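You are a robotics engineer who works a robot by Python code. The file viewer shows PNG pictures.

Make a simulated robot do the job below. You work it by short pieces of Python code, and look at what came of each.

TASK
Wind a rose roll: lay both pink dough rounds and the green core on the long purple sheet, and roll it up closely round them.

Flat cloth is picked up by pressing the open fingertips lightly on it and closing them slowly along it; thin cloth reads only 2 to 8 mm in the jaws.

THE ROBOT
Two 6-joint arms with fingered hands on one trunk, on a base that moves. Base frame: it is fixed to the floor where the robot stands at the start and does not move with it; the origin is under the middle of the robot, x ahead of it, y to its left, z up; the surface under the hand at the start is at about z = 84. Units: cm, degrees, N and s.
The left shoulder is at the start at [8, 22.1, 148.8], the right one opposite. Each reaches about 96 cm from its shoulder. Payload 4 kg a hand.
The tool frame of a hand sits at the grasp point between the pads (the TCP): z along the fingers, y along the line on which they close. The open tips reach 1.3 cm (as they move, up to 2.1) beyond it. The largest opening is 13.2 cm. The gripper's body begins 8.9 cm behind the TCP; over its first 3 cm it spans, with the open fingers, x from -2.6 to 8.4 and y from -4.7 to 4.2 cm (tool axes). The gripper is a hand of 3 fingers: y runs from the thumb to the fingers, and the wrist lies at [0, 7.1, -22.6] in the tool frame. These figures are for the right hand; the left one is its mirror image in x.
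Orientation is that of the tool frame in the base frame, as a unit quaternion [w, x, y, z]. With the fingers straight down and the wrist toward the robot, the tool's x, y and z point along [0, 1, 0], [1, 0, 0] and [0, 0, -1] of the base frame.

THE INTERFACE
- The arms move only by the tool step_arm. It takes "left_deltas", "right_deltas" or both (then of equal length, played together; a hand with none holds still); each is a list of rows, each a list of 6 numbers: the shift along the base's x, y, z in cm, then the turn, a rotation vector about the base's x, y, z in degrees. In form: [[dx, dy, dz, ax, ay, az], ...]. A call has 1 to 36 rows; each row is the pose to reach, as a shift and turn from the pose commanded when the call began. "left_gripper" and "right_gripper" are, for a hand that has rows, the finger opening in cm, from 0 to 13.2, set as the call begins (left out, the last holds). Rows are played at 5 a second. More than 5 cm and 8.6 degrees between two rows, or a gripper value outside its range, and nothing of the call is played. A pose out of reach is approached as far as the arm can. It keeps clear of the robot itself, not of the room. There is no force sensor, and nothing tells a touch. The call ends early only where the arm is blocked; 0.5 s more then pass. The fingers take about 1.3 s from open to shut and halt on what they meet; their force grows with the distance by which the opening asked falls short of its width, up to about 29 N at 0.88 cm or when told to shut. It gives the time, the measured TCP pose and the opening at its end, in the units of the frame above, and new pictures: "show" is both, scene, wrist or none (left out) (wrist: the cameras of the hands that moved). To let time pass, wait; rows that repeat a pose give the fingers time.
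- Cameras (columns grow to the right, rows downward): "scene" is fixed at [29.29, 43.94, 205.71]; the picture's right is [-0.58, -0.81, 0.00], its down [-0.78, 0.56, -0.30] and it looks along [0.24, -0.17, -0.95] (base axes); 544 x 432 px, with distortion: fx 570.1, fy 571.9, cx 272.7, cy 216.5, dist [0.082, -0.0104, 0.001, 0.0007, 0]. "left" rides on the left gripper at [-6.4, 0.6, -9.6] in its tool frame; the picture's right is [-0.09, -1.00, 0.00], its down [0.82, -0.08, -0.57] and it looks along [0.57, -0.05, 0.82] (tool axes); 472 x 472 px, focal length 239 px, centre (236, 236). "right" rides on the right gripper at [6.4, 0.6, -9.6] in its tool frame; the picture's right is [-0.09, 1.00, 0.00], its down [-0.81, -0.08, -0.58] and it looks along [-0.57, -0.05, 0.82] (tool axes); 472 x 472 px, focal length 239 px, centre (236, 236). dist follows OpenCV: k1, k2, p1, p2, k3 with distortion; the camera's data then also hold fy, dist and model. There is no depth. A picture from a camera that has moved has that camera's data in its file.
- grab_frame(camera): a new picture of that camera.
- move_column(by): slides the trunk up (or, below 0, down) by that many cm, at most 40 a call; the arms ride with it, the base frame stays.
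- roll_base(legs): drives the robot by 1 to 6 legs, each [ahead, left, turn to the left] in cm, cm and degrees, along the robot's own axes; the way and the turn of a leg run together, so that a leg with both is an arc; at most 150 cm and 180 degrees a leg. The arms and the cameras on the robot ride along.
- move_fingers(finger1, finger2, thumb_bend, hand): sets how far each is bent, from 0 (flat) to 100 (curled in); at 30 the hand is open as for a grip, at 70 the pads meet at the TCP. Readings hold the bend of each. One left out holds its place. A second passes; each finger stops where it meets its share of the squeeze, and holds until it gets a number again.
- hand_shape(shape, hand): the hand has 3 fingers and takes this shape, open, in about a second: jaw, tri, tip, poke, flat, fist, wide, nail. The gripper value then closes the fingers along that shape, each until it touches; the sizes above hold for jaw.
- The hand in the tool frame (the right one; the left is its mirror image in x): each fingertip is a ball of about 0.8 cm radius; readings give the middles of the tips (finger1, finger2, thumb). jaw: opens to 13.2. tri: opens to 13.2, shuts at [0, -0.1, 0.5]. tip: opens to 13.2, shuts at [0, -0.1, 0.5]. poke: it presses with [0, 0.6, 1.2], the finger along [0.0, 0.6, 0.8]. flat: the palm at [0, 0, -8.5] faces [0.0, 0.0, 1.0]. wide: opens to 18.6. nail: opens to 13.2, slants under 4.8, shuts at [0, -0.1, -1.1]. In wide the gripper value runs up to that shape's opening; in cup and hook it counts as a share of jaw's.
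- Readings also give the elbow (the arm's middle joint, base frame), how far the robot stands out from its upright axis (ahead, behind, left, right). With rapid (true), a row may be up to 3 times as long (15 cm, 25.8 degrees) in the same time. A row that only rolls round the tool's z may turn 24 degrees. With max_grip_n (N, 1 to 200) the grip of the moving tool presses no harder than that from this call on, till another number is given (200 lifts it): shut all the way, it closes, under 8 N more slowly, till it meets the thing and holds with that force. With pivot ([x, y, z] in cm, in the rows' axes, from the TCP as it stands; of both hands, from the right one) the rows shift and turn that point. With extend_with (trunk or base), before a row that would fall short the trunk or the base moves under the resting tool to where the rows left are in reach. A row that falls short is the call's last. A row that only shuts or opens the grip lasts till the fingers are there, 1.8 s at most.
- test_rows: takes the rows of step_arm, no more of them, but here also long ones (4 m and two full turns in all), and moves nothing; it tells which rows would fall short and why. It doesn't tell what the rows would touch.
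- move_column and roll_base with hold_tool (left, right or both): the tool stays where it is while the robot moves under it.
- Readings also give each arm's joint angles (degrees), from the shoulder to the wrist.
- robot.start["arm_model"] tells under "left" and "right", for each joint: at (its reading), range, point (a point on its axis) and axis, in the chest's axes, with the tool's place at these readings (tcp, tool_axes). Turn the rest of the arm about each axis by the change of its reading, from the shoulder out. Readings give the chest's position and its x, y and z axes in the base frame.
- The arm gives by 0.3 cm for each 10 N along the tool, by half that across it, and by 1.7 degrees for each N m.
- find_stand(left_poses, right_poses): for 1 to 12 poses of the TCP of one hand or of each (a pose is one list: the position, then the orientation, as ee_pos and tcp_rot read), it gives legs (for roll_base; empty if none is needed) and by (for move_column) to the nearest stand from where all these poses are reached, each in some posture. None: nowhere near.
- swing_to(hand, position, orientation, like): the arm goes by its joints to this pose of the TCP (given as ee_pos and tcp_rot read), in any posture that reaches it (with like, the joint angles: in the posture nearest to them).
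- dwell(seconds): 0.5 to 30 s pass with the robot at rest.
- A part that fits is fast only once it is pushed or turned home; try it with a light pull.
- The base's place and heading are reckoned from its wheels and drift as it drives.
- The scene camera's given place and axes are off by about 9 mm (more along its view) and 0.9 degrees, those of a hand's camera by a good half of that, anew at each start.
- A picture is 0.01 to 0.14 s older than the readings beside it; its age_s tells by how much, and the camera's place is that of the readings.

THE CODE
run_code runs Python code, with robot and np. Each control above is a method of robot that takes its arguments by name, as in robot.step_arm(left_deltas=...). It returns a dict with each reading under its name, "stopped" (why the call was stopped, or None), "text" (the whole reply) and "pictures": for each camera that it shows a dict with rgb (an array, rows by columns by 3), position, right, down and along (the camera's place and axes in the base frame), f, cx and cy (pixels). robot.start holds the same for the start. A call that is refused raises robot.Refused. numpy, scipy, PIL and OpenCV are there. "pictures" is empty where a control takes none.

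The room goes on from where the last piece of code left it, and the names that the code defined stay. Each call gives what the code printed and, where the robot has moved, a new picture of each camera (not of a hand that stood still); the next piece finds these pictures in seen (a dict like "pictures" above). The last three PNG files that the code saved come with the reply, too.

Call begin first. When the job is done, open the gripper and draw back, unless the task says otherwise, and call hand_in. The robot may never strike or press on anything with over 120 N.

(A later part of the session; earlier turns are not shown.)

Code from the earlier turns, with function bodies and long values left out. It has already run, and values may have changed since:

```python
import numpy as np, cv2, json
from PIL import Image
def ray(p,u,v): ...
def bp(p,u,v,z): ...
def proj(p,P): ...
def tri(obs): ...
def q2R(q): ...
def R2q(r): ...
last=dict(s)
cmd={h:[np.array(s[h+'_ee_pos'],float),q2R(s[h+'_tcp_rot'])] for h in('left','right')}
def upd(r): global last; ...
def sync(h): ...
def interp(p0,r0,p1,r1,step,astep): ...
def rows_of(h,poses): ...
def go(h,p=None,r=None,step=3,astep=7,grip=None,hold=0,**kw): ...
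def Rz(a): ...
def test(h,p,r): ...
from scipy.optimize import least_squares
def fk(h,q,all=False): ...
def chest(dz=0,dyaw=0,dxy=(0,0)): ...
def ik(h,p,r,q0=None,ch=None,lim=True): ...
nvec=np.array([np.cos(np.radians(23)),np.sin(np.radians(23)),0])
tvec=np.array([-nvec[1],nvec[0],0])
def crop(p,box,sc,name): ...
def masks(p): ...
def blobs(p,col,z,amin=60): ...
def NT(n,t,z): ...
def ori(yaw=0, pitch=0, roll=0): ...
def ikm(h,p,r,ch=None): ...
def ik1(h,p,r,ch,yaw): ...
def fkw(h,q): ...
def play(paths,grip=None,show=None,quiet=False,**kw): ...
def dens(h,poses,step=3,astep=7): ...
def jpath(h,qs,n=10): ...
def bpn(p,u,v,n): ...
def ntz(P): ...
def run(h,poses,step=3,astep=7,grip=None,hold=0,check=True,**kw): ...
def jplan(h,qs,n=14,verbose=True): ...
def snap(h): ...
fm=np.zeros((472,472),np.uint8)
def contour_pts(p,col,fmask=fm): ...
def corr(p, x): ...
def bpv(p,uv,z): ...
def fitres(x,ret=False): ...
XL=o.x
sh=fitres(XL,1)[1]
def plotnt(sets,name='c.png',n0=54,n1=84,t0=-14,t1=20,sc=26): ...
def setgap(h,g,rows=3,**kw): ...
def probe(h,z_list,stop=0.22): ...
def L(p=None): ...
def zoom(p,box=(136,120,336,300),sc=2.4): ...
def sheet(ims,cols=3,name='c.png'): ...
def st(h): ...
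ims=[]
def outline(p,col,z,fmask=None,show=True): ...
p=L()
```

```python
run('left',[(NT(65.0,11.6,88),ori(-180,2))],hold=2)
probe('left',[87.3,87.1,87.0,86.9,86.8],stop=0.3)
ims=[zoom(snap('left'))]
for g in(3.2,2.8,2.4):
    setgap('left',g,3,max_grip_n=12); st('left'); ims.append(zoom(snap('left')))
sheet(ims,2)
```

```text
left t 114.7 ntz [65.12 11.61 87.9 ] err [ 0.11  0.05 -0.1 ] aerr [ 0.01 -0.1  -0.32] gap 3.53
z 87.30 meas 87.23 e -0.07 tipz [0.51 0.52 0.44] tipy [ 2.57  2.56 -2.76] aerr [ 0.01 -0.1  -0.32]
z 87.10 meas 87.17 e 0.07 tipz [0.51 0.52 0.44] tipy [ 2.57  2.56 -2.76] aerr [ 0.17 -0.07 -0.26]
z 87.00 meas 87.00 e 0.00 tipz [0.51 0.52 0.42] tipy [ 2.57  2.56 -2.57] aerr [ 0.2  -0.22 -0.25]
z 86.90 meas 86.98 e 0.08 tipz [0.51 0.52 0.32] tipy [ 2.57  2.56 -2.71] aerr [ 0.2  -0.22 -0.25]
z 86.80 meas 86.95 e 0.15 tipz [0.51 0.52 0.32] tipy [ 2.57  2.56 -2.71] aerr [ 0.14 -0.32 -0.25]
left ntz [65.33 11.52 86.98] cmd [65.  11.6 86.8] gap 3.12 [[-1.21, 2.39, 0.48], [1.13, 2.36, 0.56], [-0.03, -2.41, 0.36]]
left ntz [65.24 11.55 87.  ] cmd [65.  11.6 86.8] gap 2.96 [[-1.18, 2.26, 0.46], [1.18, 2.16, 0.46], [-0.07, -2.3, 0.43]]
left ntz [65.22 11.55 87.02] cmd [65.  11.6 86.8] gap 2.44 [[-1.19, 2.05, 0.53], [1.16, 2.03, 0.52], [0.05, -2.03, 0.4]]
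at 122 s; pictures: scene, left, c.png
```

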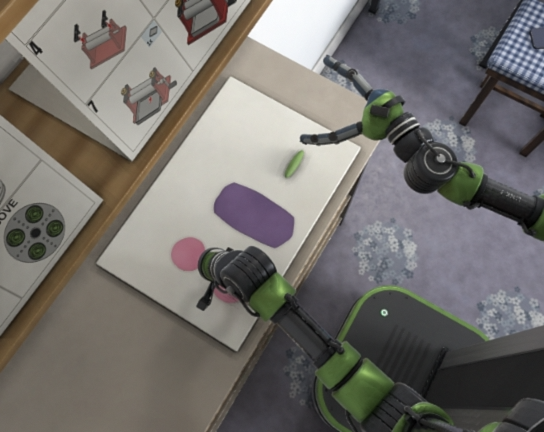

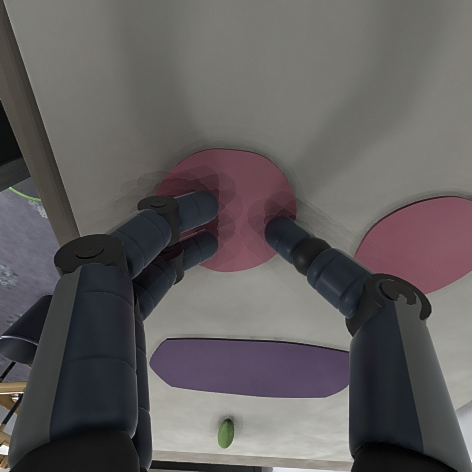

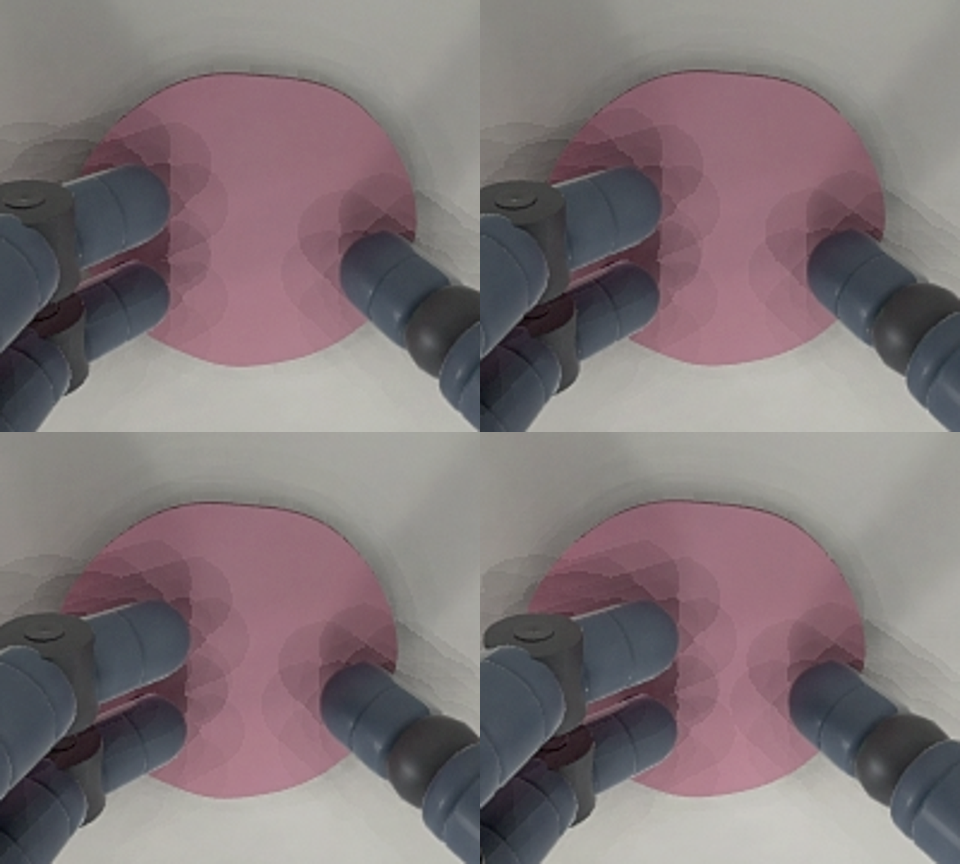

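```python
go('left',NT(65,11.6,88.2),hold=1,quiet=True)
setgap('left',3.8,4,max_grip_n=20)
run('left',[(NT(64.5,11.6,88),ori(-180,0.7))],hold=2)
probe('left',[87.2,86.9,86.7,86.6],stop=0.5)
ims=[zoom(snap('left'))]
for g in(3.4,3.0,2.6):
    setgap('left',g,3); st('left'); ims.append(zoom(snap('left')))
sheet(ims,2)
```

```text
left t 125.3 ntz [64.71 11.48 87.92] err [ 0.24 -0.03 -0.08] aerr [ 0.02  0.21 -0.25] gap 3.81
z 87.20 meas 87.06 e -0.14 tipz [0.49 0.49 0.37] tipy [ 2.72  2.72 -2.79] aerr [ 0.02  0.21 -0.25]
z 86.90 meas 86.99 e 0.09 tipz [0.49 0.49 0.37] tipy [ 2.72  2.72 -2.79] aerr [ 0.21  0.09 -0.16]
z 86.70 meas 86.83 e 0.13 tipz [0.49 0.49 0.37] tipy [ 2.72  2.72 -2.79] aerr [ 0.33 -0.14 -0.16]
z 86.60 meas 86.82 e 0.22 tipz [0.49 0.49 0.37] tipy [ 2.72  2.72 -2.79] aerr [ 0.24 -0.07 -0.16]
left ntz [64.51 11.47 86.81] cmd [64.5 11.6 86.6] gap 3.41 [[-1.21, 2.53, 0.51], [1.22, 2.42, 0.45], [-0.03, -2.42, 0.34]]
left ntz [64.52 11.48 86.82] cmd [64.5 11.6 86.6] gap 3.05 [[-1.17, 2.22, 0.52], [1.21, 2.75, 0.53], [0.03, -2.16, 0.3]]
left ntz [64.51 11.43 87.  ] cmd [64.5 11.6 86.6] gap 2.48 [[-1.25, 2.09, 0.54], [1.23, 2.13, 0.54], [-0.02, -2.12, 0.39]]
at 133 s; pictures: scene, left, c.png
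```

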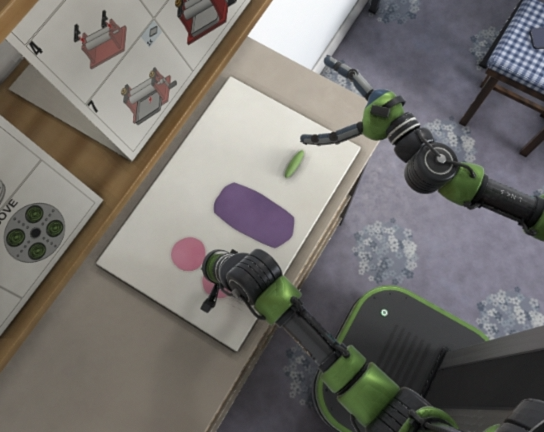

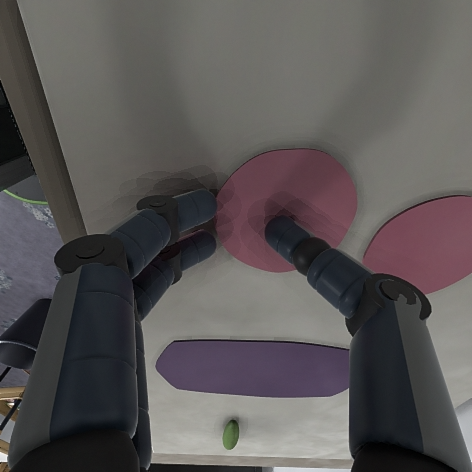

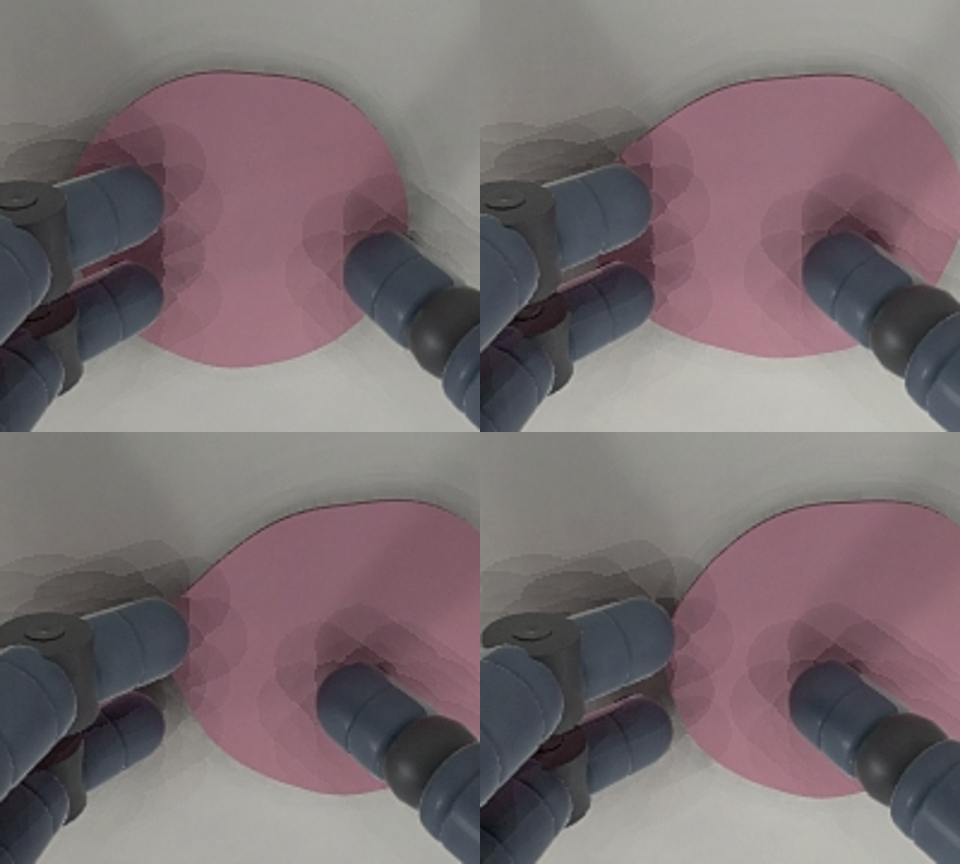

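```python
go('left',NT(64.5,11.6,88.2),hold=1,quiet=True)
go('left',NT(66,11.6,95),ori(-180),hold=2,quiet=True,grip=6)
p=L(); o1=outline(p,'pink',85.6)
sheet([zoom(p,(100,80,440,300),3)],1)
```

```text
pink min [71.83  6.75] max [79.24 14.08] mid [75.53 10.42]
pink min [63.52  8.36] max [70.84 15.75] mid [67.18 12.06]
at 135 s; pictures: scene, left, c.png
```

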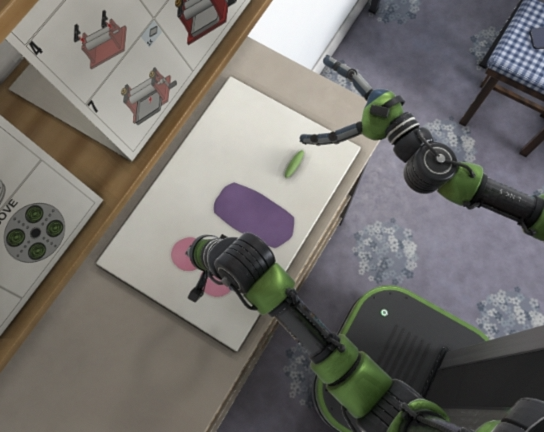

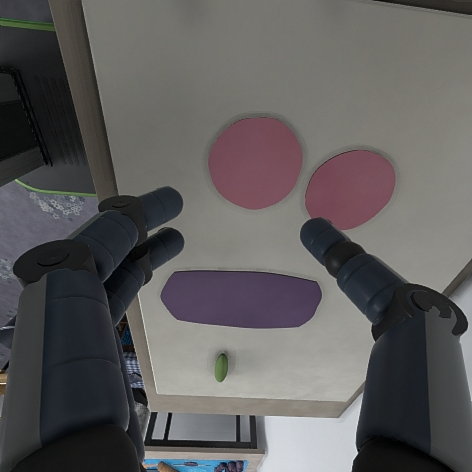

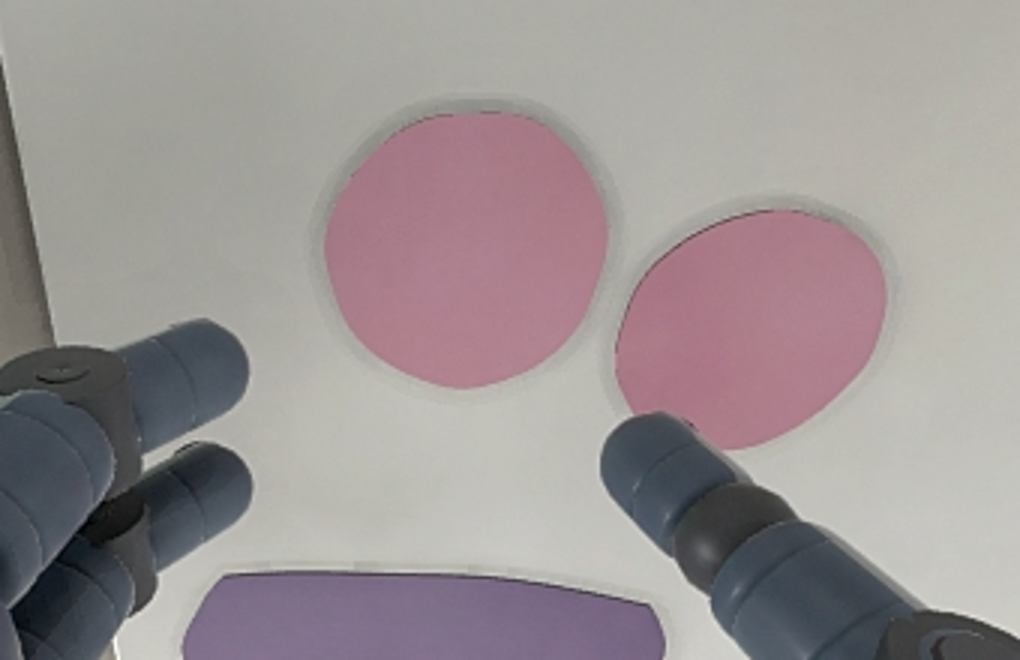

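```python
run('left',[(NT(65.6,12.05,88),ori(-180,-0.6))],hold=2,grip={'left':3.8}['left'])
probe('left',[87.2,87.0,86.9,86.82],stop=0.25)
ims=[zoom(snap('left'))]
for g in(3.4,3.0,2.6):
    setgap('left',g,3,max_grip_n=7); st('left'); ims.append(zoom(snap('left')))
sheet(ims,2)
```

```text
left t 136.3 ntz [65.69 12.14 87.91] err [ 0.04  0.12 -0.09] aerr [-0.11  0.33 -0.16] gap 3.66
z 87.20 meas 87.04 e -0.16 tipz [0.46 0.52 0.36] tipy [ 2.69  2.74 -2.75] aerr [-0.11  0.33 -0.16]
z 87.00 meas 86.93 e -0.07 tipz [0.46 0.52 0.42] tipy [ 2.69  2.74 -2.73] aerr [-0.11  0.33 -0.16]
z 86.90 meas 86.94 e 0.04 tipz [0.46 0.52 0.45] tipy [ 2.69  2.74 -2.83] aerr [-0.07  0.17 -0.16]
z 86.82 meas 86.91 e 0.09 tipz [0.46 0.52 0.45] tipy [ 2.69  2.74 -2.83] aerr [-0.1  -0.08 -0.16]
left ntz [65.71 11.99 86.96] cmd [65.6  12.05 86.82] gap 3.38 [[-1.18, 2.44, 0.54], [1.12, 2.43, 0.51], [0.0, -2.46, 0.45]]
left ntz [65.8  12.09 86.9 ] cmd [65.6  12.05 86.82] gap 2.51 [[-1.22, 1.98, 0.47], [1.2, 2.03, 0.51], [-0.02, -2.01, 0.42]]
left ntz [65.75 12.09 86.88] cmd [65.6  12.05 86.82] gap 2.64 [[-1.2, 2.15, 0.46], [1.14, 2.06, 0.46], [-0.03, -2.15, 0.3]]
at 143 s; pictures: scene, left, c.png
```

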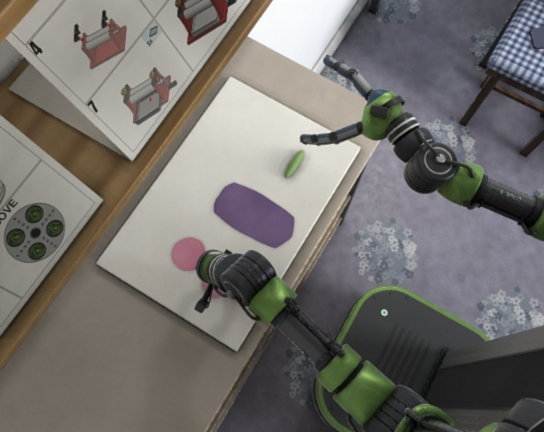

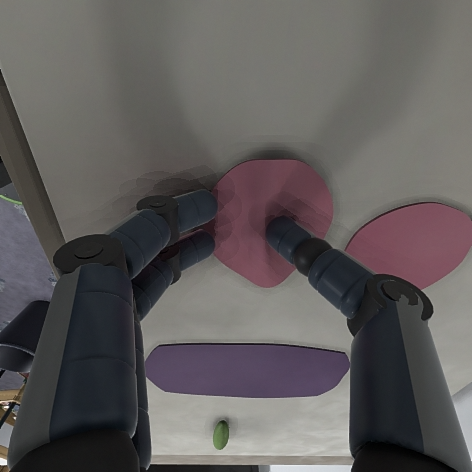

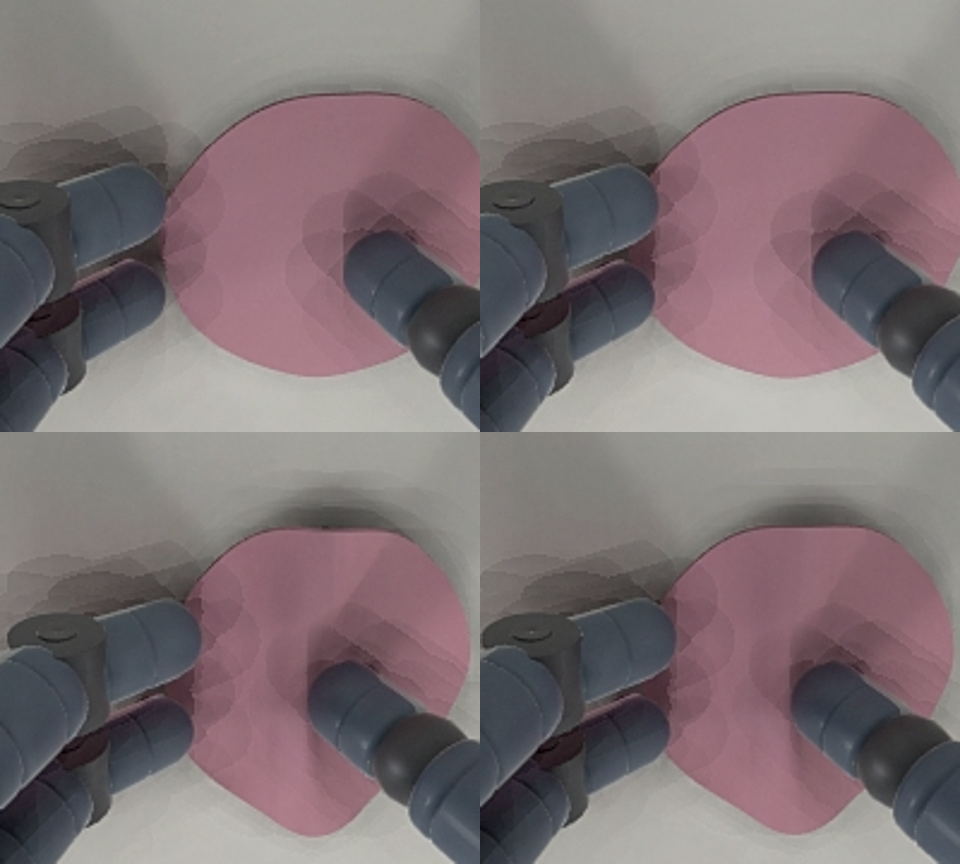

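```python
ims=[]
for g in(2.2,1.8,1.4,1.0):
    setgap('left',g,3); st('left'); ims.append(zoom(snap('left')))
sheet(ims,2)
```

```text
left ntz [65.75 12.1  86.87] cmd [65.6  12.05 86.82] gap 1.83 [[-1.18, 1.6, 0.5], [1.27, 1.57, 0.42], [-0.01, -1.51, 0.28]]
left ntz [65.79 12.13 86.96] cmd [65.6  12.05 86.82] gap 1.56 [[-1.17, 1.74, 0.55], [1.22, 1.71, 0.63], [-0.01, -1.68, 0.4]]
left ntz [65.8  12.07 86.84] cmd [65.6  12.05 86.82] gap 1.09 [[-1.18, 1.21, 0.41], [1.22, 1.23, 0.58], [-0.03, -1.07, 0.37]]
left ntz [65.72 11.93 86.94] cmd [65.6  12.05 86.82] gap 0.96 [[-1.15, 1.25, 0.46], [1.28, 1.29, 0.48], [0.01, -1.27, 0.39]]
at 149 s; pictures: scene, left, c.png
```

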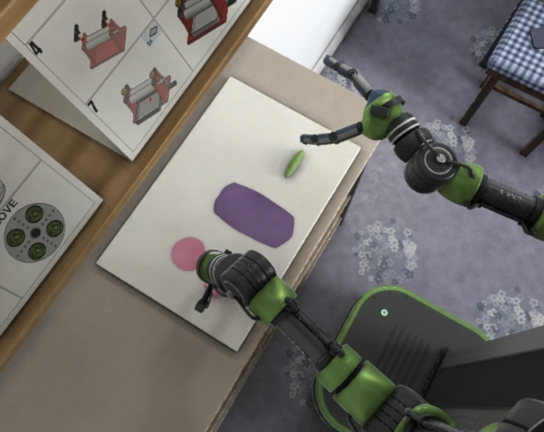

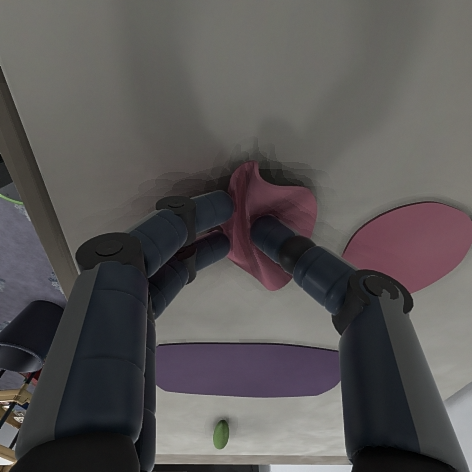

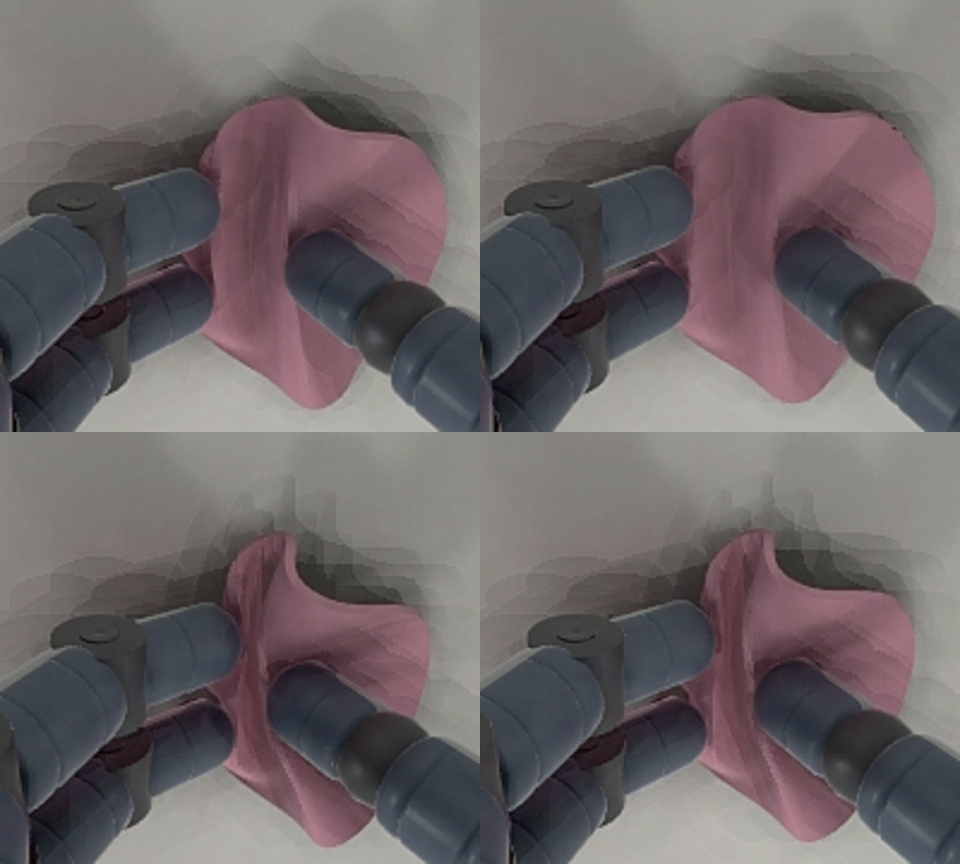

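```python
ims=[]
go('left',NT(65.6,12.05,87.8),step=0.3,hold=1); ims.append(zoom(snap('left')))
go('left',NT(65.6,12.05,90),step=0.5,hold=2); ims.append(zoom(snap('left')))
sheet(ims,2)
```

```text
left t 150.0 ntz [65.72 11.97 87.76] err [ 0.14 -0.02 -0.04] aerr [ 0.02  0.11 -0.32] gap 1.02
left t 151.6 ntz [65.71 12.03 89.94] err [ 0.11  0.03 -0.06] aerr [ 0.02  0.11 -0.32] gap 1.01
at 152 s; pictures: scene, left, c.png
```

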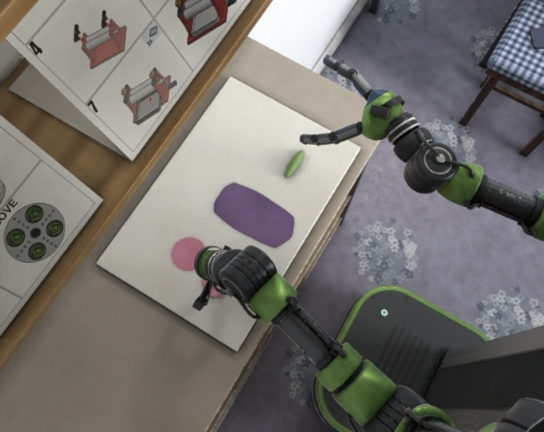

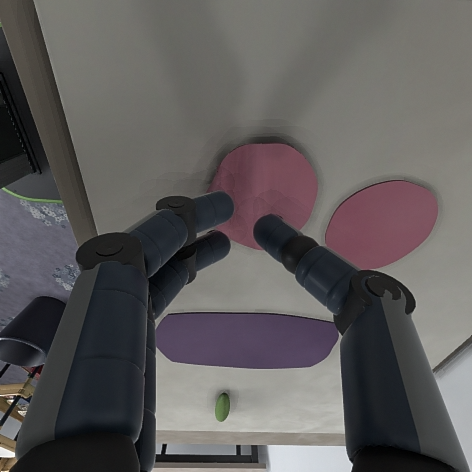

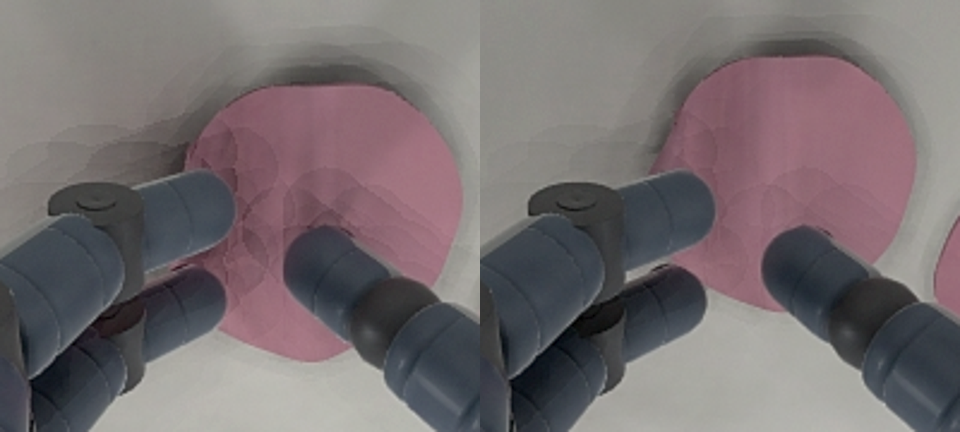

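```python
run('left',[(NT(66,16,92),ori(-180,0,0))],grip=9,hold=2)
p=L(); a=zoom(p,(120,100,400,300),3)
run('left',[(NT(66,17,90),ori(-180,0,35))],hold=2)
p2=L(); sheet([a,zoom(p2,(120,150,400,350),3)],1)
```

```text
left t 152.6 ntz [66.16 16.12 92.11] err [0.1  0.17 0.11] aerr [-0.06  0.32 -0.16] gap 9.06
Traceback (most recent call last):
  File "code38", line 4, in <module>
    run('left',[(NT(66,17,90),ori(-180,0,35))],hold=2)
    ~~~^^^^^^^^^^^^^^^^^^^^^^^^^^^^^^^^^^^^^^^^^^^^^^^
  File "code17", line 7, in run
    if 'every row is in reach' not in tx: raise RuntimeError(tx)
                                          ^^^^^^^^^^^^^^^^^^^^^^
RuntimeError: left hand would fall short: row 2, 3, 4, 5, 6, 7, 8 (row 2: joint 6 at its end (1 is at the shoulder); short by 0.6 cm and 7.0 degrees; another posture of the arm reaches the last pose; with extend_with the robot looks for a place from which the rows are in reach)
left fingertips at the last pose, as now bent (base frame): [[49.1, 40.1, 88.9], [49.8, 38.2, 90.3], [59.2, 43.3, 89.6]]
at 153 s; pictures: scene, left
```

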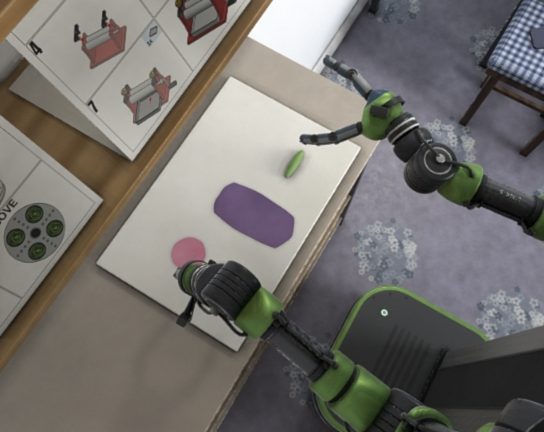

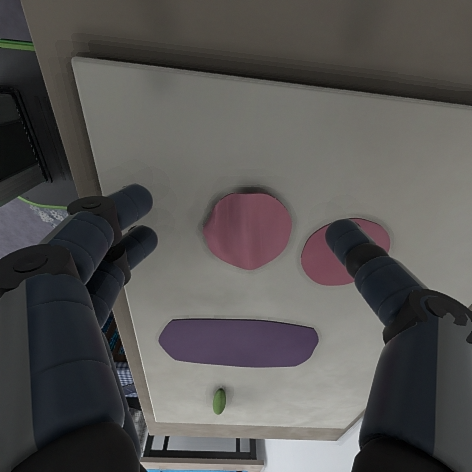

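```python
sheet([zoom(L(),(180,160,320,290),6)],1)
print(last['right_joint angles'])
for P,o in[((66,-12,90),(180,0,-35)),((66,-12,90),(180,0,-45)),((66,-12,91),(180,20,-35)),((66,-12,91),(180,-20,-35)),((66,-20,90),(180,0,-35)),((66,-20,90),(170,0,-35))]:
    print(P,o,[np.round(q).astype(int).tolist() for q in ikm('right',NT(*P),ori(*o))])
```

```text
[-7.4, -27.8, 0.0, 124.3, -88.9, -34.7, -26.8]
(66, -12, 90) (180, 0, -35) [[4, 2, 0, 90, -143, 54, -3]]
(66, -12, 90) (180, 0, -45) [[8, 3, 0, 84, 51, -54, 170], [8, 3, 0, 84, -129, 54, -10]]
(66, -12, 91) (180, 20, -35) [[3, 12, 0, 81, 29, -71, -169], [3, 12, 0, 81, -151, 71, 11]]
(66, -12, 91) (180, -20, -35) [[4, -7, 0, 95, -124, 37, -28], [4, -7, 0, 95, 56, -37, 152]]
(66, -20, 90) (180, 0, -35) [[15, 4, 0, 87, 43, -61, 166], [15, 4, 0, 87, -137, 61, -14]]
(66, -20, 90) (170, 0, -35) [[14, 0, 0, 92, -143, 54, -3]]
at 153 s; pictures: c.png
```

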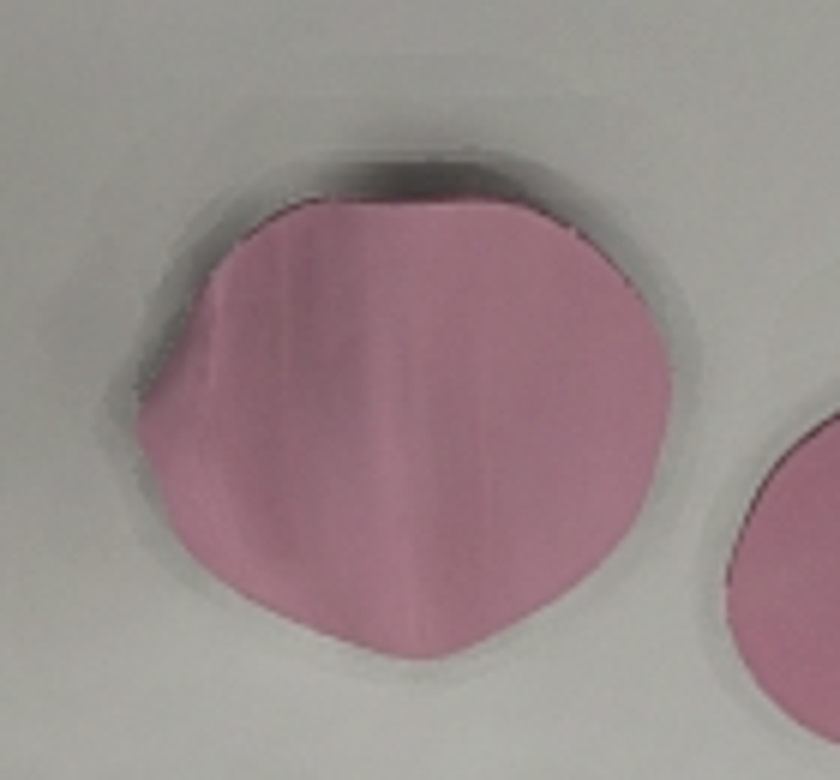

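```python
tp,tr=NT(66,-21,106),ori(180,0,-35)
sol=ikm('right',tp,tr); print(sol)
q1=[q for q in sol if q[5]>0][0]
pp=jplan('right',[q1],n=20)
print([np.round(ntz(p)).tolist() for p,_ in pp[::3]])
r=upd(robot.swing_to(hand='right',position=list(map(float,tp)),orientation=list(map(float,R2q(tr))),like=list(map(float,q1))))
print(r['stopped'],r['right_joint angles'],ntz(r['right_ee_pos'])); cmd['right']=[tp,tr]
```

```text
[array([  16.32,    7.48,    0.  ,  109.86, -142.36,   81.66,    3.23])]
min z 104.4 max z 124.5 max n 77.8 t range -21.10042489244964 -11.942307367414948
[[65.0, -21.0, 113.0], [68.0, -17.0, 116.0], [69.0, -14.0, 116.0], [70.0, -12.0, 114.0], [70.0, -13.0, 111.0], [69.0, -15.0, 108.0], [67.0, -19.0, 106.0]]
None [16.6, 7.1, 0.0, 110.7, -141.9, 82.0, 3.1] [ 65.92 -20.83 105.92]
at 157 s; pictures: scene, right
```

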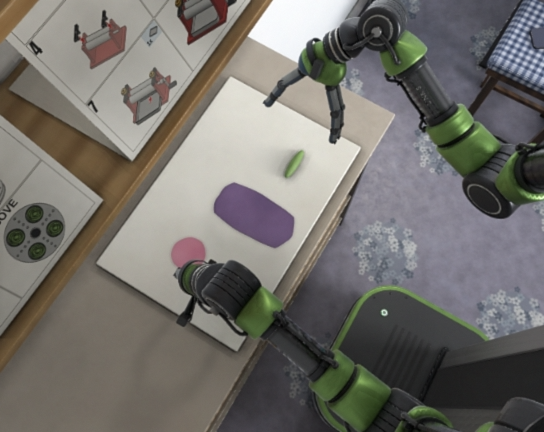

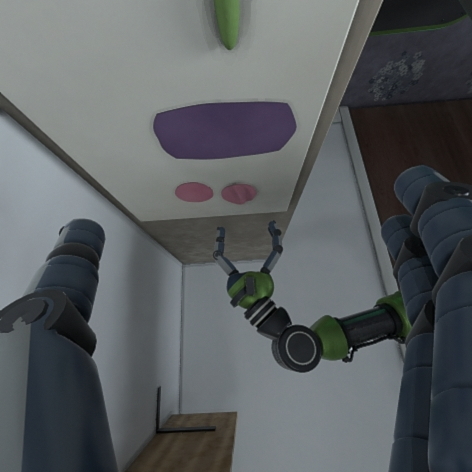

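```python
VR=[snap('right')]
for P,o in[((66,-10,100),(180,0,-10)),((70,-4,97),(180,0,-5)),((64,-6,94),(180,0,-15)),((66,-12,90),(180,0,-35))]:
    try:
        run('right',[(NT(*P),ori(*o))],hold=2); VR.append(snap('right')); print(last['right_joint angles'])
    except RuntimeError as e: print(str(e)[:200])
sheet([np.rot90(v['rgb'],2) for v in VR[1:]],2)
```

```text
right hand would fall short: row 4, 5, 6, 7, 8 (row 4: joint 4 at its end (1 is at the shoulder); short by 2.5 cm and 5.0 degrees; another posture of the arm reaches the last pose; with extend_with th
right hand would fall short: row 4, 5, 6, 7, 8, 9, 10 (row 4: joint 4 at its end (1 is at the shoulder); short by 2.0 cm and 3.0 degrees; another posture of the arm reaches the last pose; with extend_
right hand would fall short: row 5, 6, 7, 8, 9, 10 (row 5: joint 4 at its end (1 is at the shoulder); short by 1.0 cm and 2.0 degrees; another posture of the arm reaches the last pose; with extend_wit
right t 158.6 ntz [ 65.98 -12.02  89.95] err [-0.01 -0.03 -0.05] aerr [0.09 0.11 0.04] gap 13.21
[3.8, 1.0, 0.0, 90.8, -142.9, 54.0, -3.2]
at 159 s; pictures: scene, right, c.png
```

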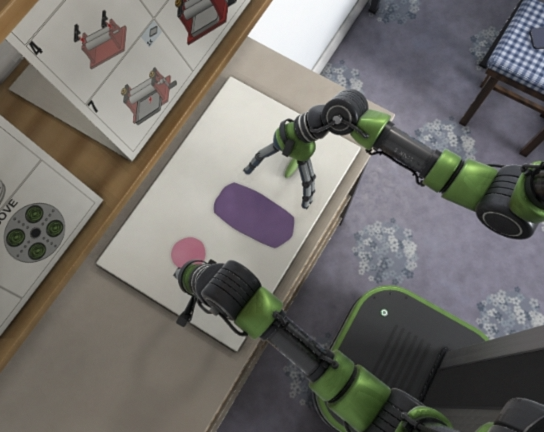

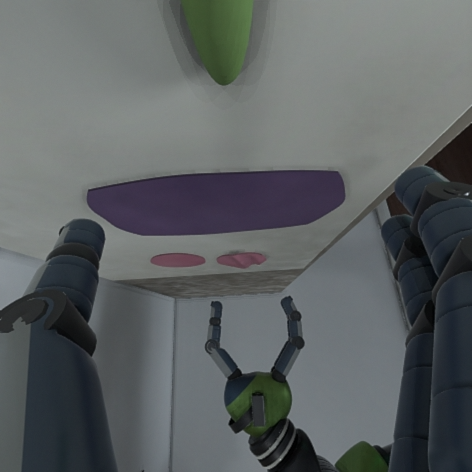

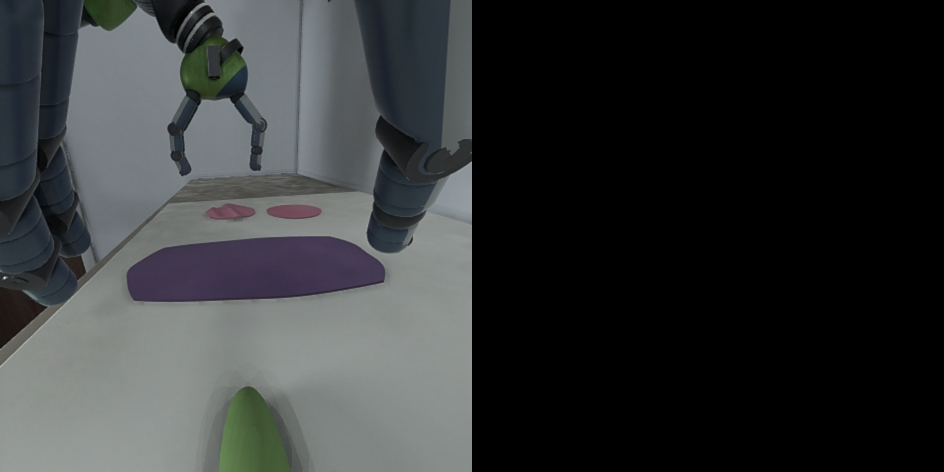

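```python
from scipy.spatial import cKDTree
def refpoly(P,c,sc,nh):
    Q=(P-c)*sc; th=np.arctan2(Q[:,1],Q[:,0]); rr=np.hypot(*Q.T)
    B=lambda th:np.column_stack([np.ones_like(th)]+[f(m*th) for m in range(1,nh+1) for f in(np.cos,np.sin)])
    w=np.ones(len(th),bool)
    for _ in range(3):
        co=np.linalg.lstsq(B(th[w]),rr[w],rcond=None)[0]; w=np.abs(B(th)@co-rr)<0.3
    T=np.linspace(-np.pi,np.pi,2000); r_=B(T)@co
    return np.c_[r_*np.cos(T),r_*np.sin(T)]/sc+c
REF=np.vstack([refpoly(sh['S'],np.array([67.8,-4.5]),np.array([.55,1]),14),refpoly(sh['B'],np.array([75.8,10.25]),np.array([1,1]),5)])
def cp(p,col,amin=200):
    m=masks(p)[col].astype(np.uint8); m=cv2.morphologyEx(m,cv2.MORPH_OPEN,np.ones((3,3),np.uint8))
    cs,_=cv2.findContours(m,cv2.RETR_EXTERNAL,cv2.CHAIN_APPROX_NONE)
    return [c[:,0].astype(float) for c in cs if cv2.contourArea(c)>amin]
ob=[]
for i,p in enumerate(VR):
    for col in('pink','purple'):
        for c in cp(p,col):
            m=ntz(bpv(p,c,85.5)).mean(0)
            if (col=='purple' and abs(m[1]+4.5)<5) or (col=='pink' and abs(m[0]-76)<3 and abs(m[1]-10)<8): ob.append((i,c[::2])); print(i,col,m)
R3=REF[:,:1]*nvec+REF[:,1:]*tvec+[0,0,85.55]
def fr(x):
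    res=[]
    for i,p in enumerate(VR):
        tr_=cKDTree(proj(corr(p,x),R3))
        for j,c in ob:
            if j==i: res.append(tr_.query(c)[0])
    return np.r_[np.concatenate(res)/4,x[:3]/0.4,x[3:]/0.5]
o=least_squares(fr,np.zeros(6),loss='soft_l1',diff_step=None,x_scale=1); XR=o.x; print(XR,fr(XR)[:-6].mean()*4,fr(np.zeros(6))[:-6].mean()*4)
def Rc(p=None): return corr(p if p is not None else snap('right'),XR)
def side(p,box=(100,150,400,330),sc=3.2):
    q=dict(p); q['rgb']=np.ascontiguousarray(np.rot90(p['rgb'],2)); return zoom(q,box,sc)
sheet([side(VR[-1],(180,180,340,240),6)],1)
```

```text
0 pink [75.32  9.   85.5 ]
0 purple [67.49 -6.06 85.5 ]
1 pink [75.74 10.19 85.5 ]
1 purple [67.63 -5.61 85.5 ]
[-0.27 -0.06  1.45 -0.49 -0.1  -0.2 ] 0.6442373963167687 4.6936965123259835
at 159 s; pictures: c.png
```

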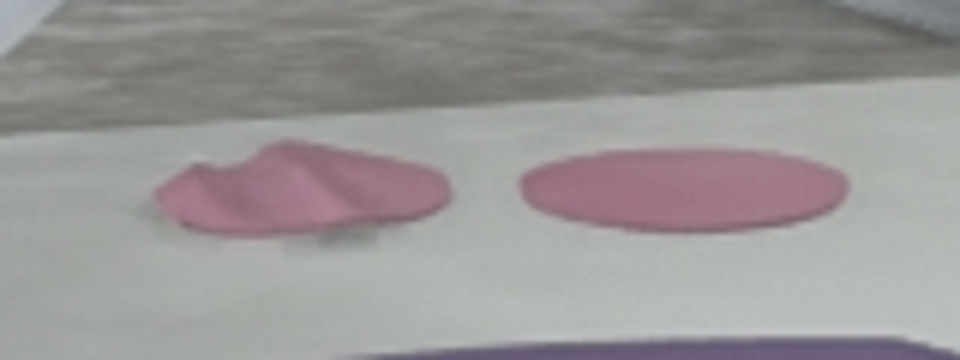

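```python
a=snap('left'); upd(robot.dwell(seconds=20)); b=snap('left')
sheet([zoom(a,(190,170,310,280),4),zoom(b,(190,170,310,280),4)],2)
crop(b,(40,30,200,200),6,'d.png')
p=L(b); print(ntz(bpv(p,[[72,58],[100,197],[152,423]],85.5)))
```

```text
[[ 56.43  22.79  85.5 ]
 [ 55.88  14.49  85.5 ]
 [ 54.03 -32.16  85.5 ]]
at 179 s; pictures: scene, c.png, d.png
```

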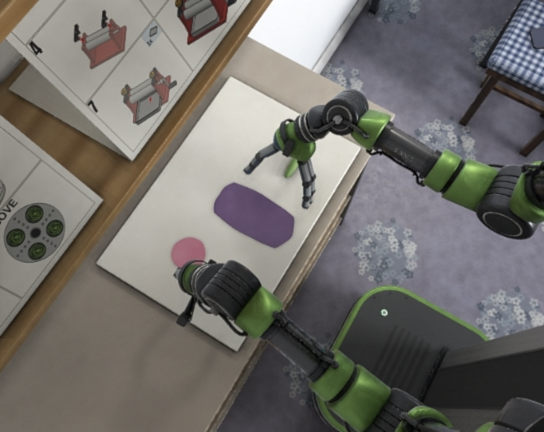

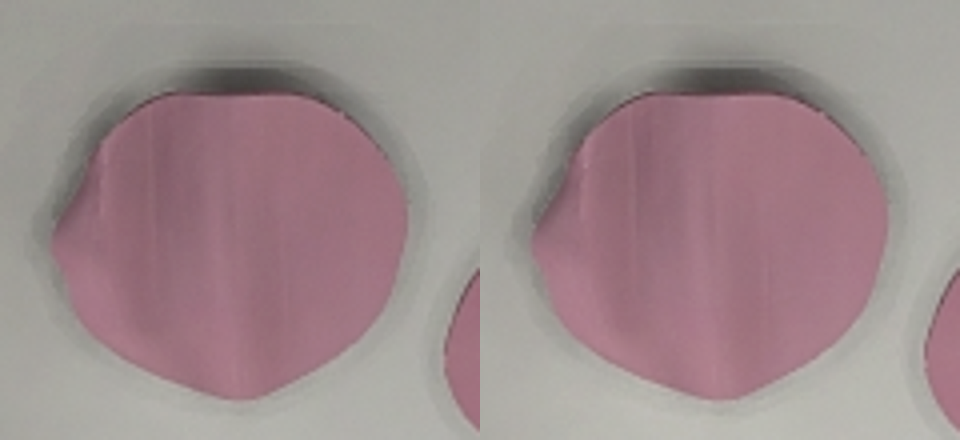

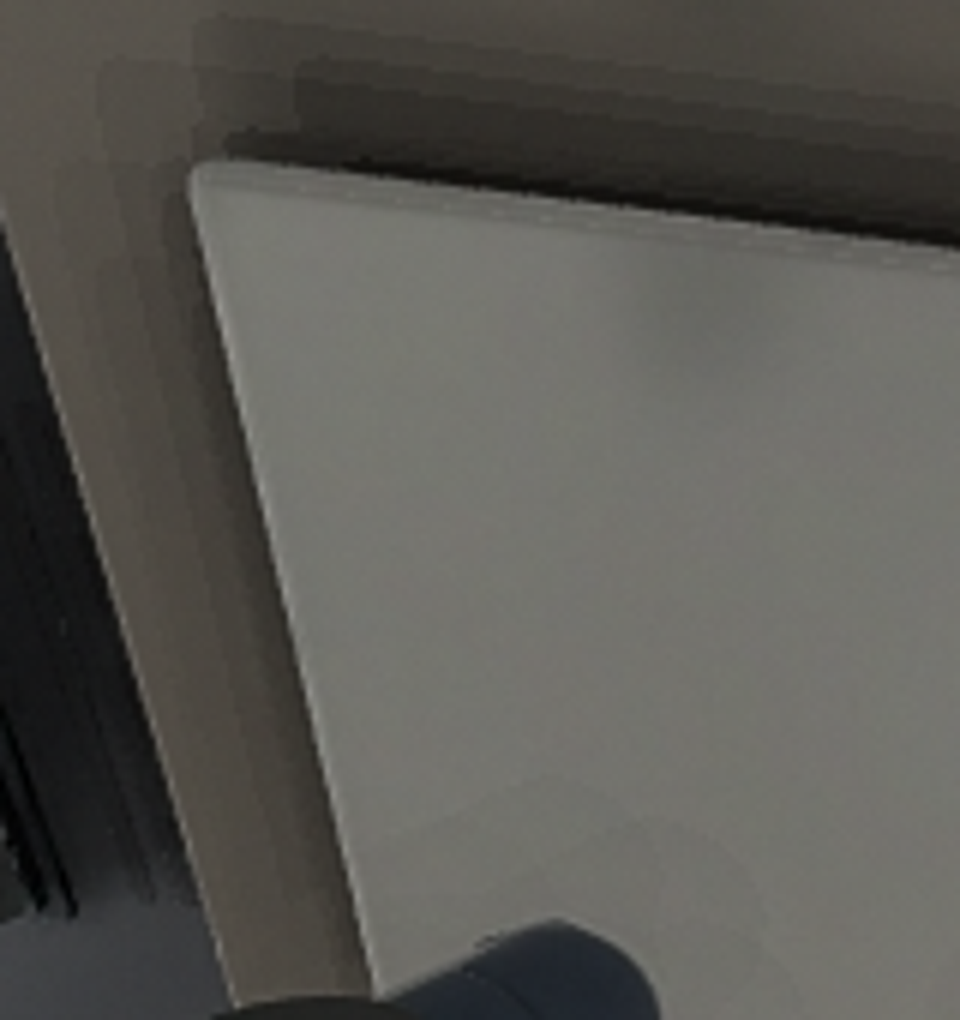

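```python
run('right',[(NT(66,-13,92),ori(180,0,-45))],hold=1)
run('left',[(NT(66,-2,92),ori(-180))],hold=2)
def rectify(p,t,n0,n1,z0,z1,sc=40,grid=1):
    N,Z=np.meshgrid(np.arange(n0,n1,1/sc),np.arange(z1,z0,-1/sc))
    P=N[...,None]*nvec+t*tvec+Z[...,None]*np.array([0,0,1.])
    uv=proj(p,P.reshape(-1,3)).reshape(N.shape+(2,)).astype(np.float32)
    im=cv2.remap(p['rgb'],uv[...,0],uv[...,1],cv2.INTER_CUBIC)
    im=np.clip(255*(im/255.)**0.75*1.15,0,255).astype(np.uint8)
    for n in np.arange(np.ceil(n0),n1,grid):
        for z in np.arange(np.ceil(z0-.5)+.5,z1,grid): cv2.circle(im,(int((n-n0)*sc),int((z1-z)*sc)),1,(255,255,0),-1)
        if round(n)%2==0: cv2.putText(im,'%d'%n,(int((n-n0)*sc)-8,im.shape[0]-4),0,.4,(255,255,0))
    for z in np.arange(np.ceil(z0-.5)+.5,z1,2): cv2.putText(im,'%.1f'%z,(0,int((z1-z)*sc)+4),0,.4,(255,255,0))
    return im
def tips(h):
    return ntz(np.array(last[h+'_ee_pos'])+q2R(last[h+'_tcp_rot']).apply(last[h+'_fingertips']))
def drawtips(im,h,n0,z1,sc):
    for k,(n,t,z) in enumerate(tips(h)): cv2.circle(im,(int((n-n0)*sc),int((z1-z)*sc)),int((.8 if k<2 else .87)*sc),(255,0,0),1)
    return im
ims=[]
for g in(8,3,0.5):
    setgap('left',g,5,max_grip_n=200)
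    ims.append(drawtips(rectify(Rc(),-2.6,57,75,89,104,30),'left',57,104,30))
r=upd(robot.move_fingers(finger1=70,finger2=70,thumb_bend=0,hand='left')); print(r['left_fingertips'],r['left_bend'])
ims.append(drawtips(rectify(Rc(),-2.6,62,80,89,104,30),'left',62,104,30))
sheet(ims,2)
```

```text
right t 179.5 ntz [ 65.92 -13.    92.06] err [-0.07 -0.03  0.06] aerr [-0.05 -0.19  0.24] gap 13.21
left t 182.0 ntz [66.02 -1.93 92.12] err [-0.    0.07  0.12] aerr [-0.16 -0.03 -0.16] gap 9.1
[[-1.18, 0.78, 0.46], [1.23, 0.74, 0.46], [-0.01, -9.88, -1.01]] [70.0, 70.0, 12.0]
at 189 s; pictures: scene, right, left, c.png
```

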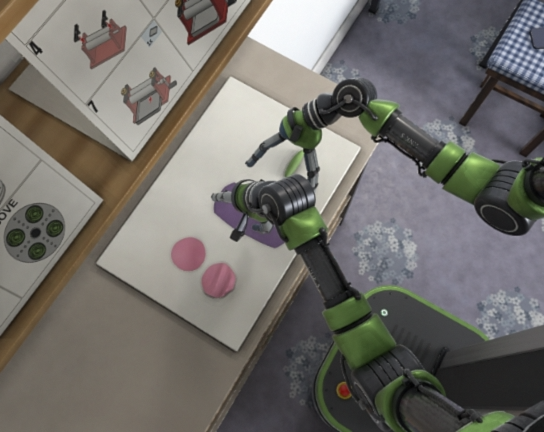

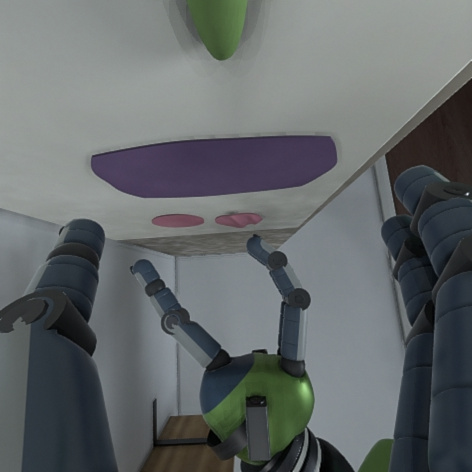

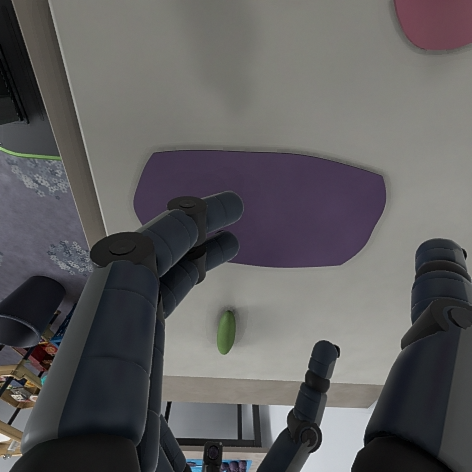

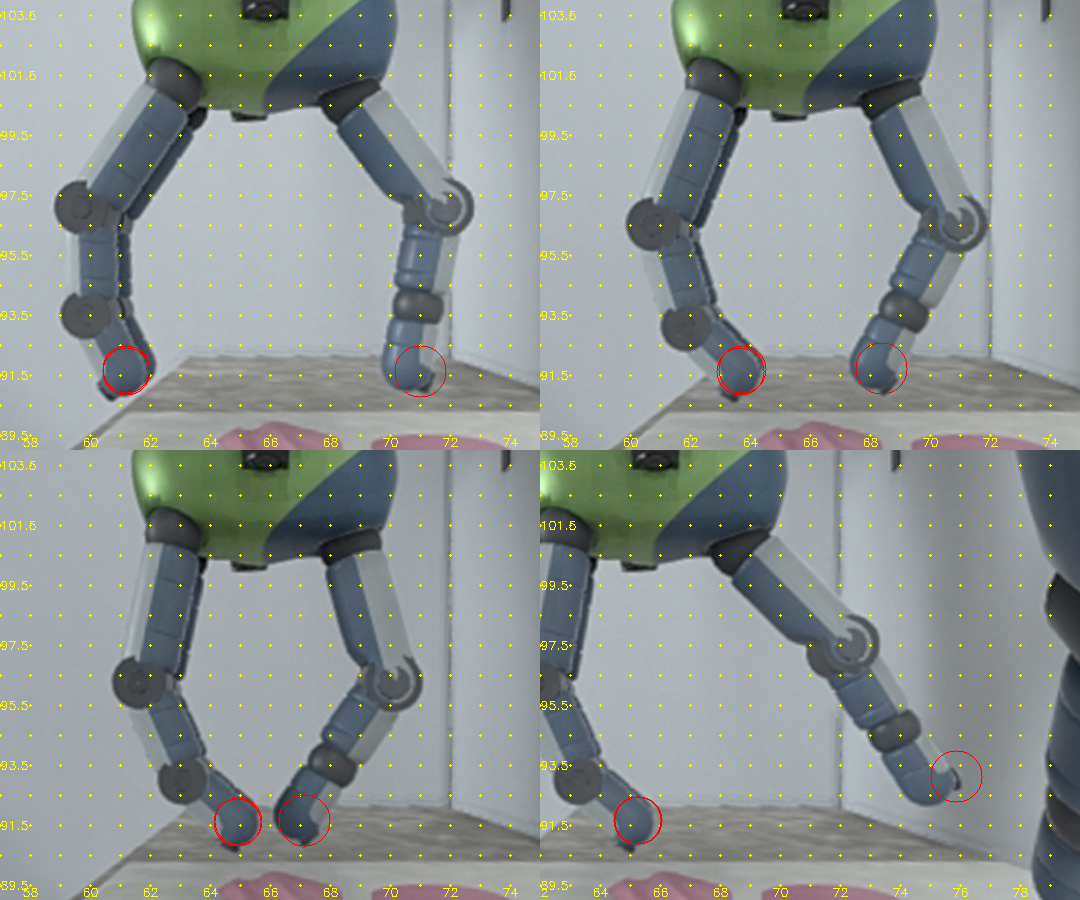

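```python
run('right',[(NT(66,-15,92),ori(180,0,-40))],hold=0)
def tcp_for(tip_ntz,r,local): return NT(*tip_ntz)-r.apply(local)
o_=ori(-178,-15)
run('left',[(NT(62,6,94),o_),(tcp_for((54.2,8,88.5),o_,[0,.76,.46]),o_)],hold=2); print(tips('left'))
z0=cmd['left'][0][2]; p=L(); sheet([zoom(p,(100,100,400,330),3)],1)
```

```text
right t 189.7 ntz [ 66.08 -15.01  92.12] err [0.08 0.02 0.12] aerr [-0.04 -0.02  0.19] gap 13.21
left t 191.7 ntz [54.85  8.01 89.16] err [0.04 0.01 0.02] aerr [-0.25  0.05 -0.07] gap 9.95
[[54.18  9.17 88.51]
 [54.3   6.76 88.53]
 [64.49  8.29 93.24]]
at 192 s; pictures: scene, right, left, c.png
```

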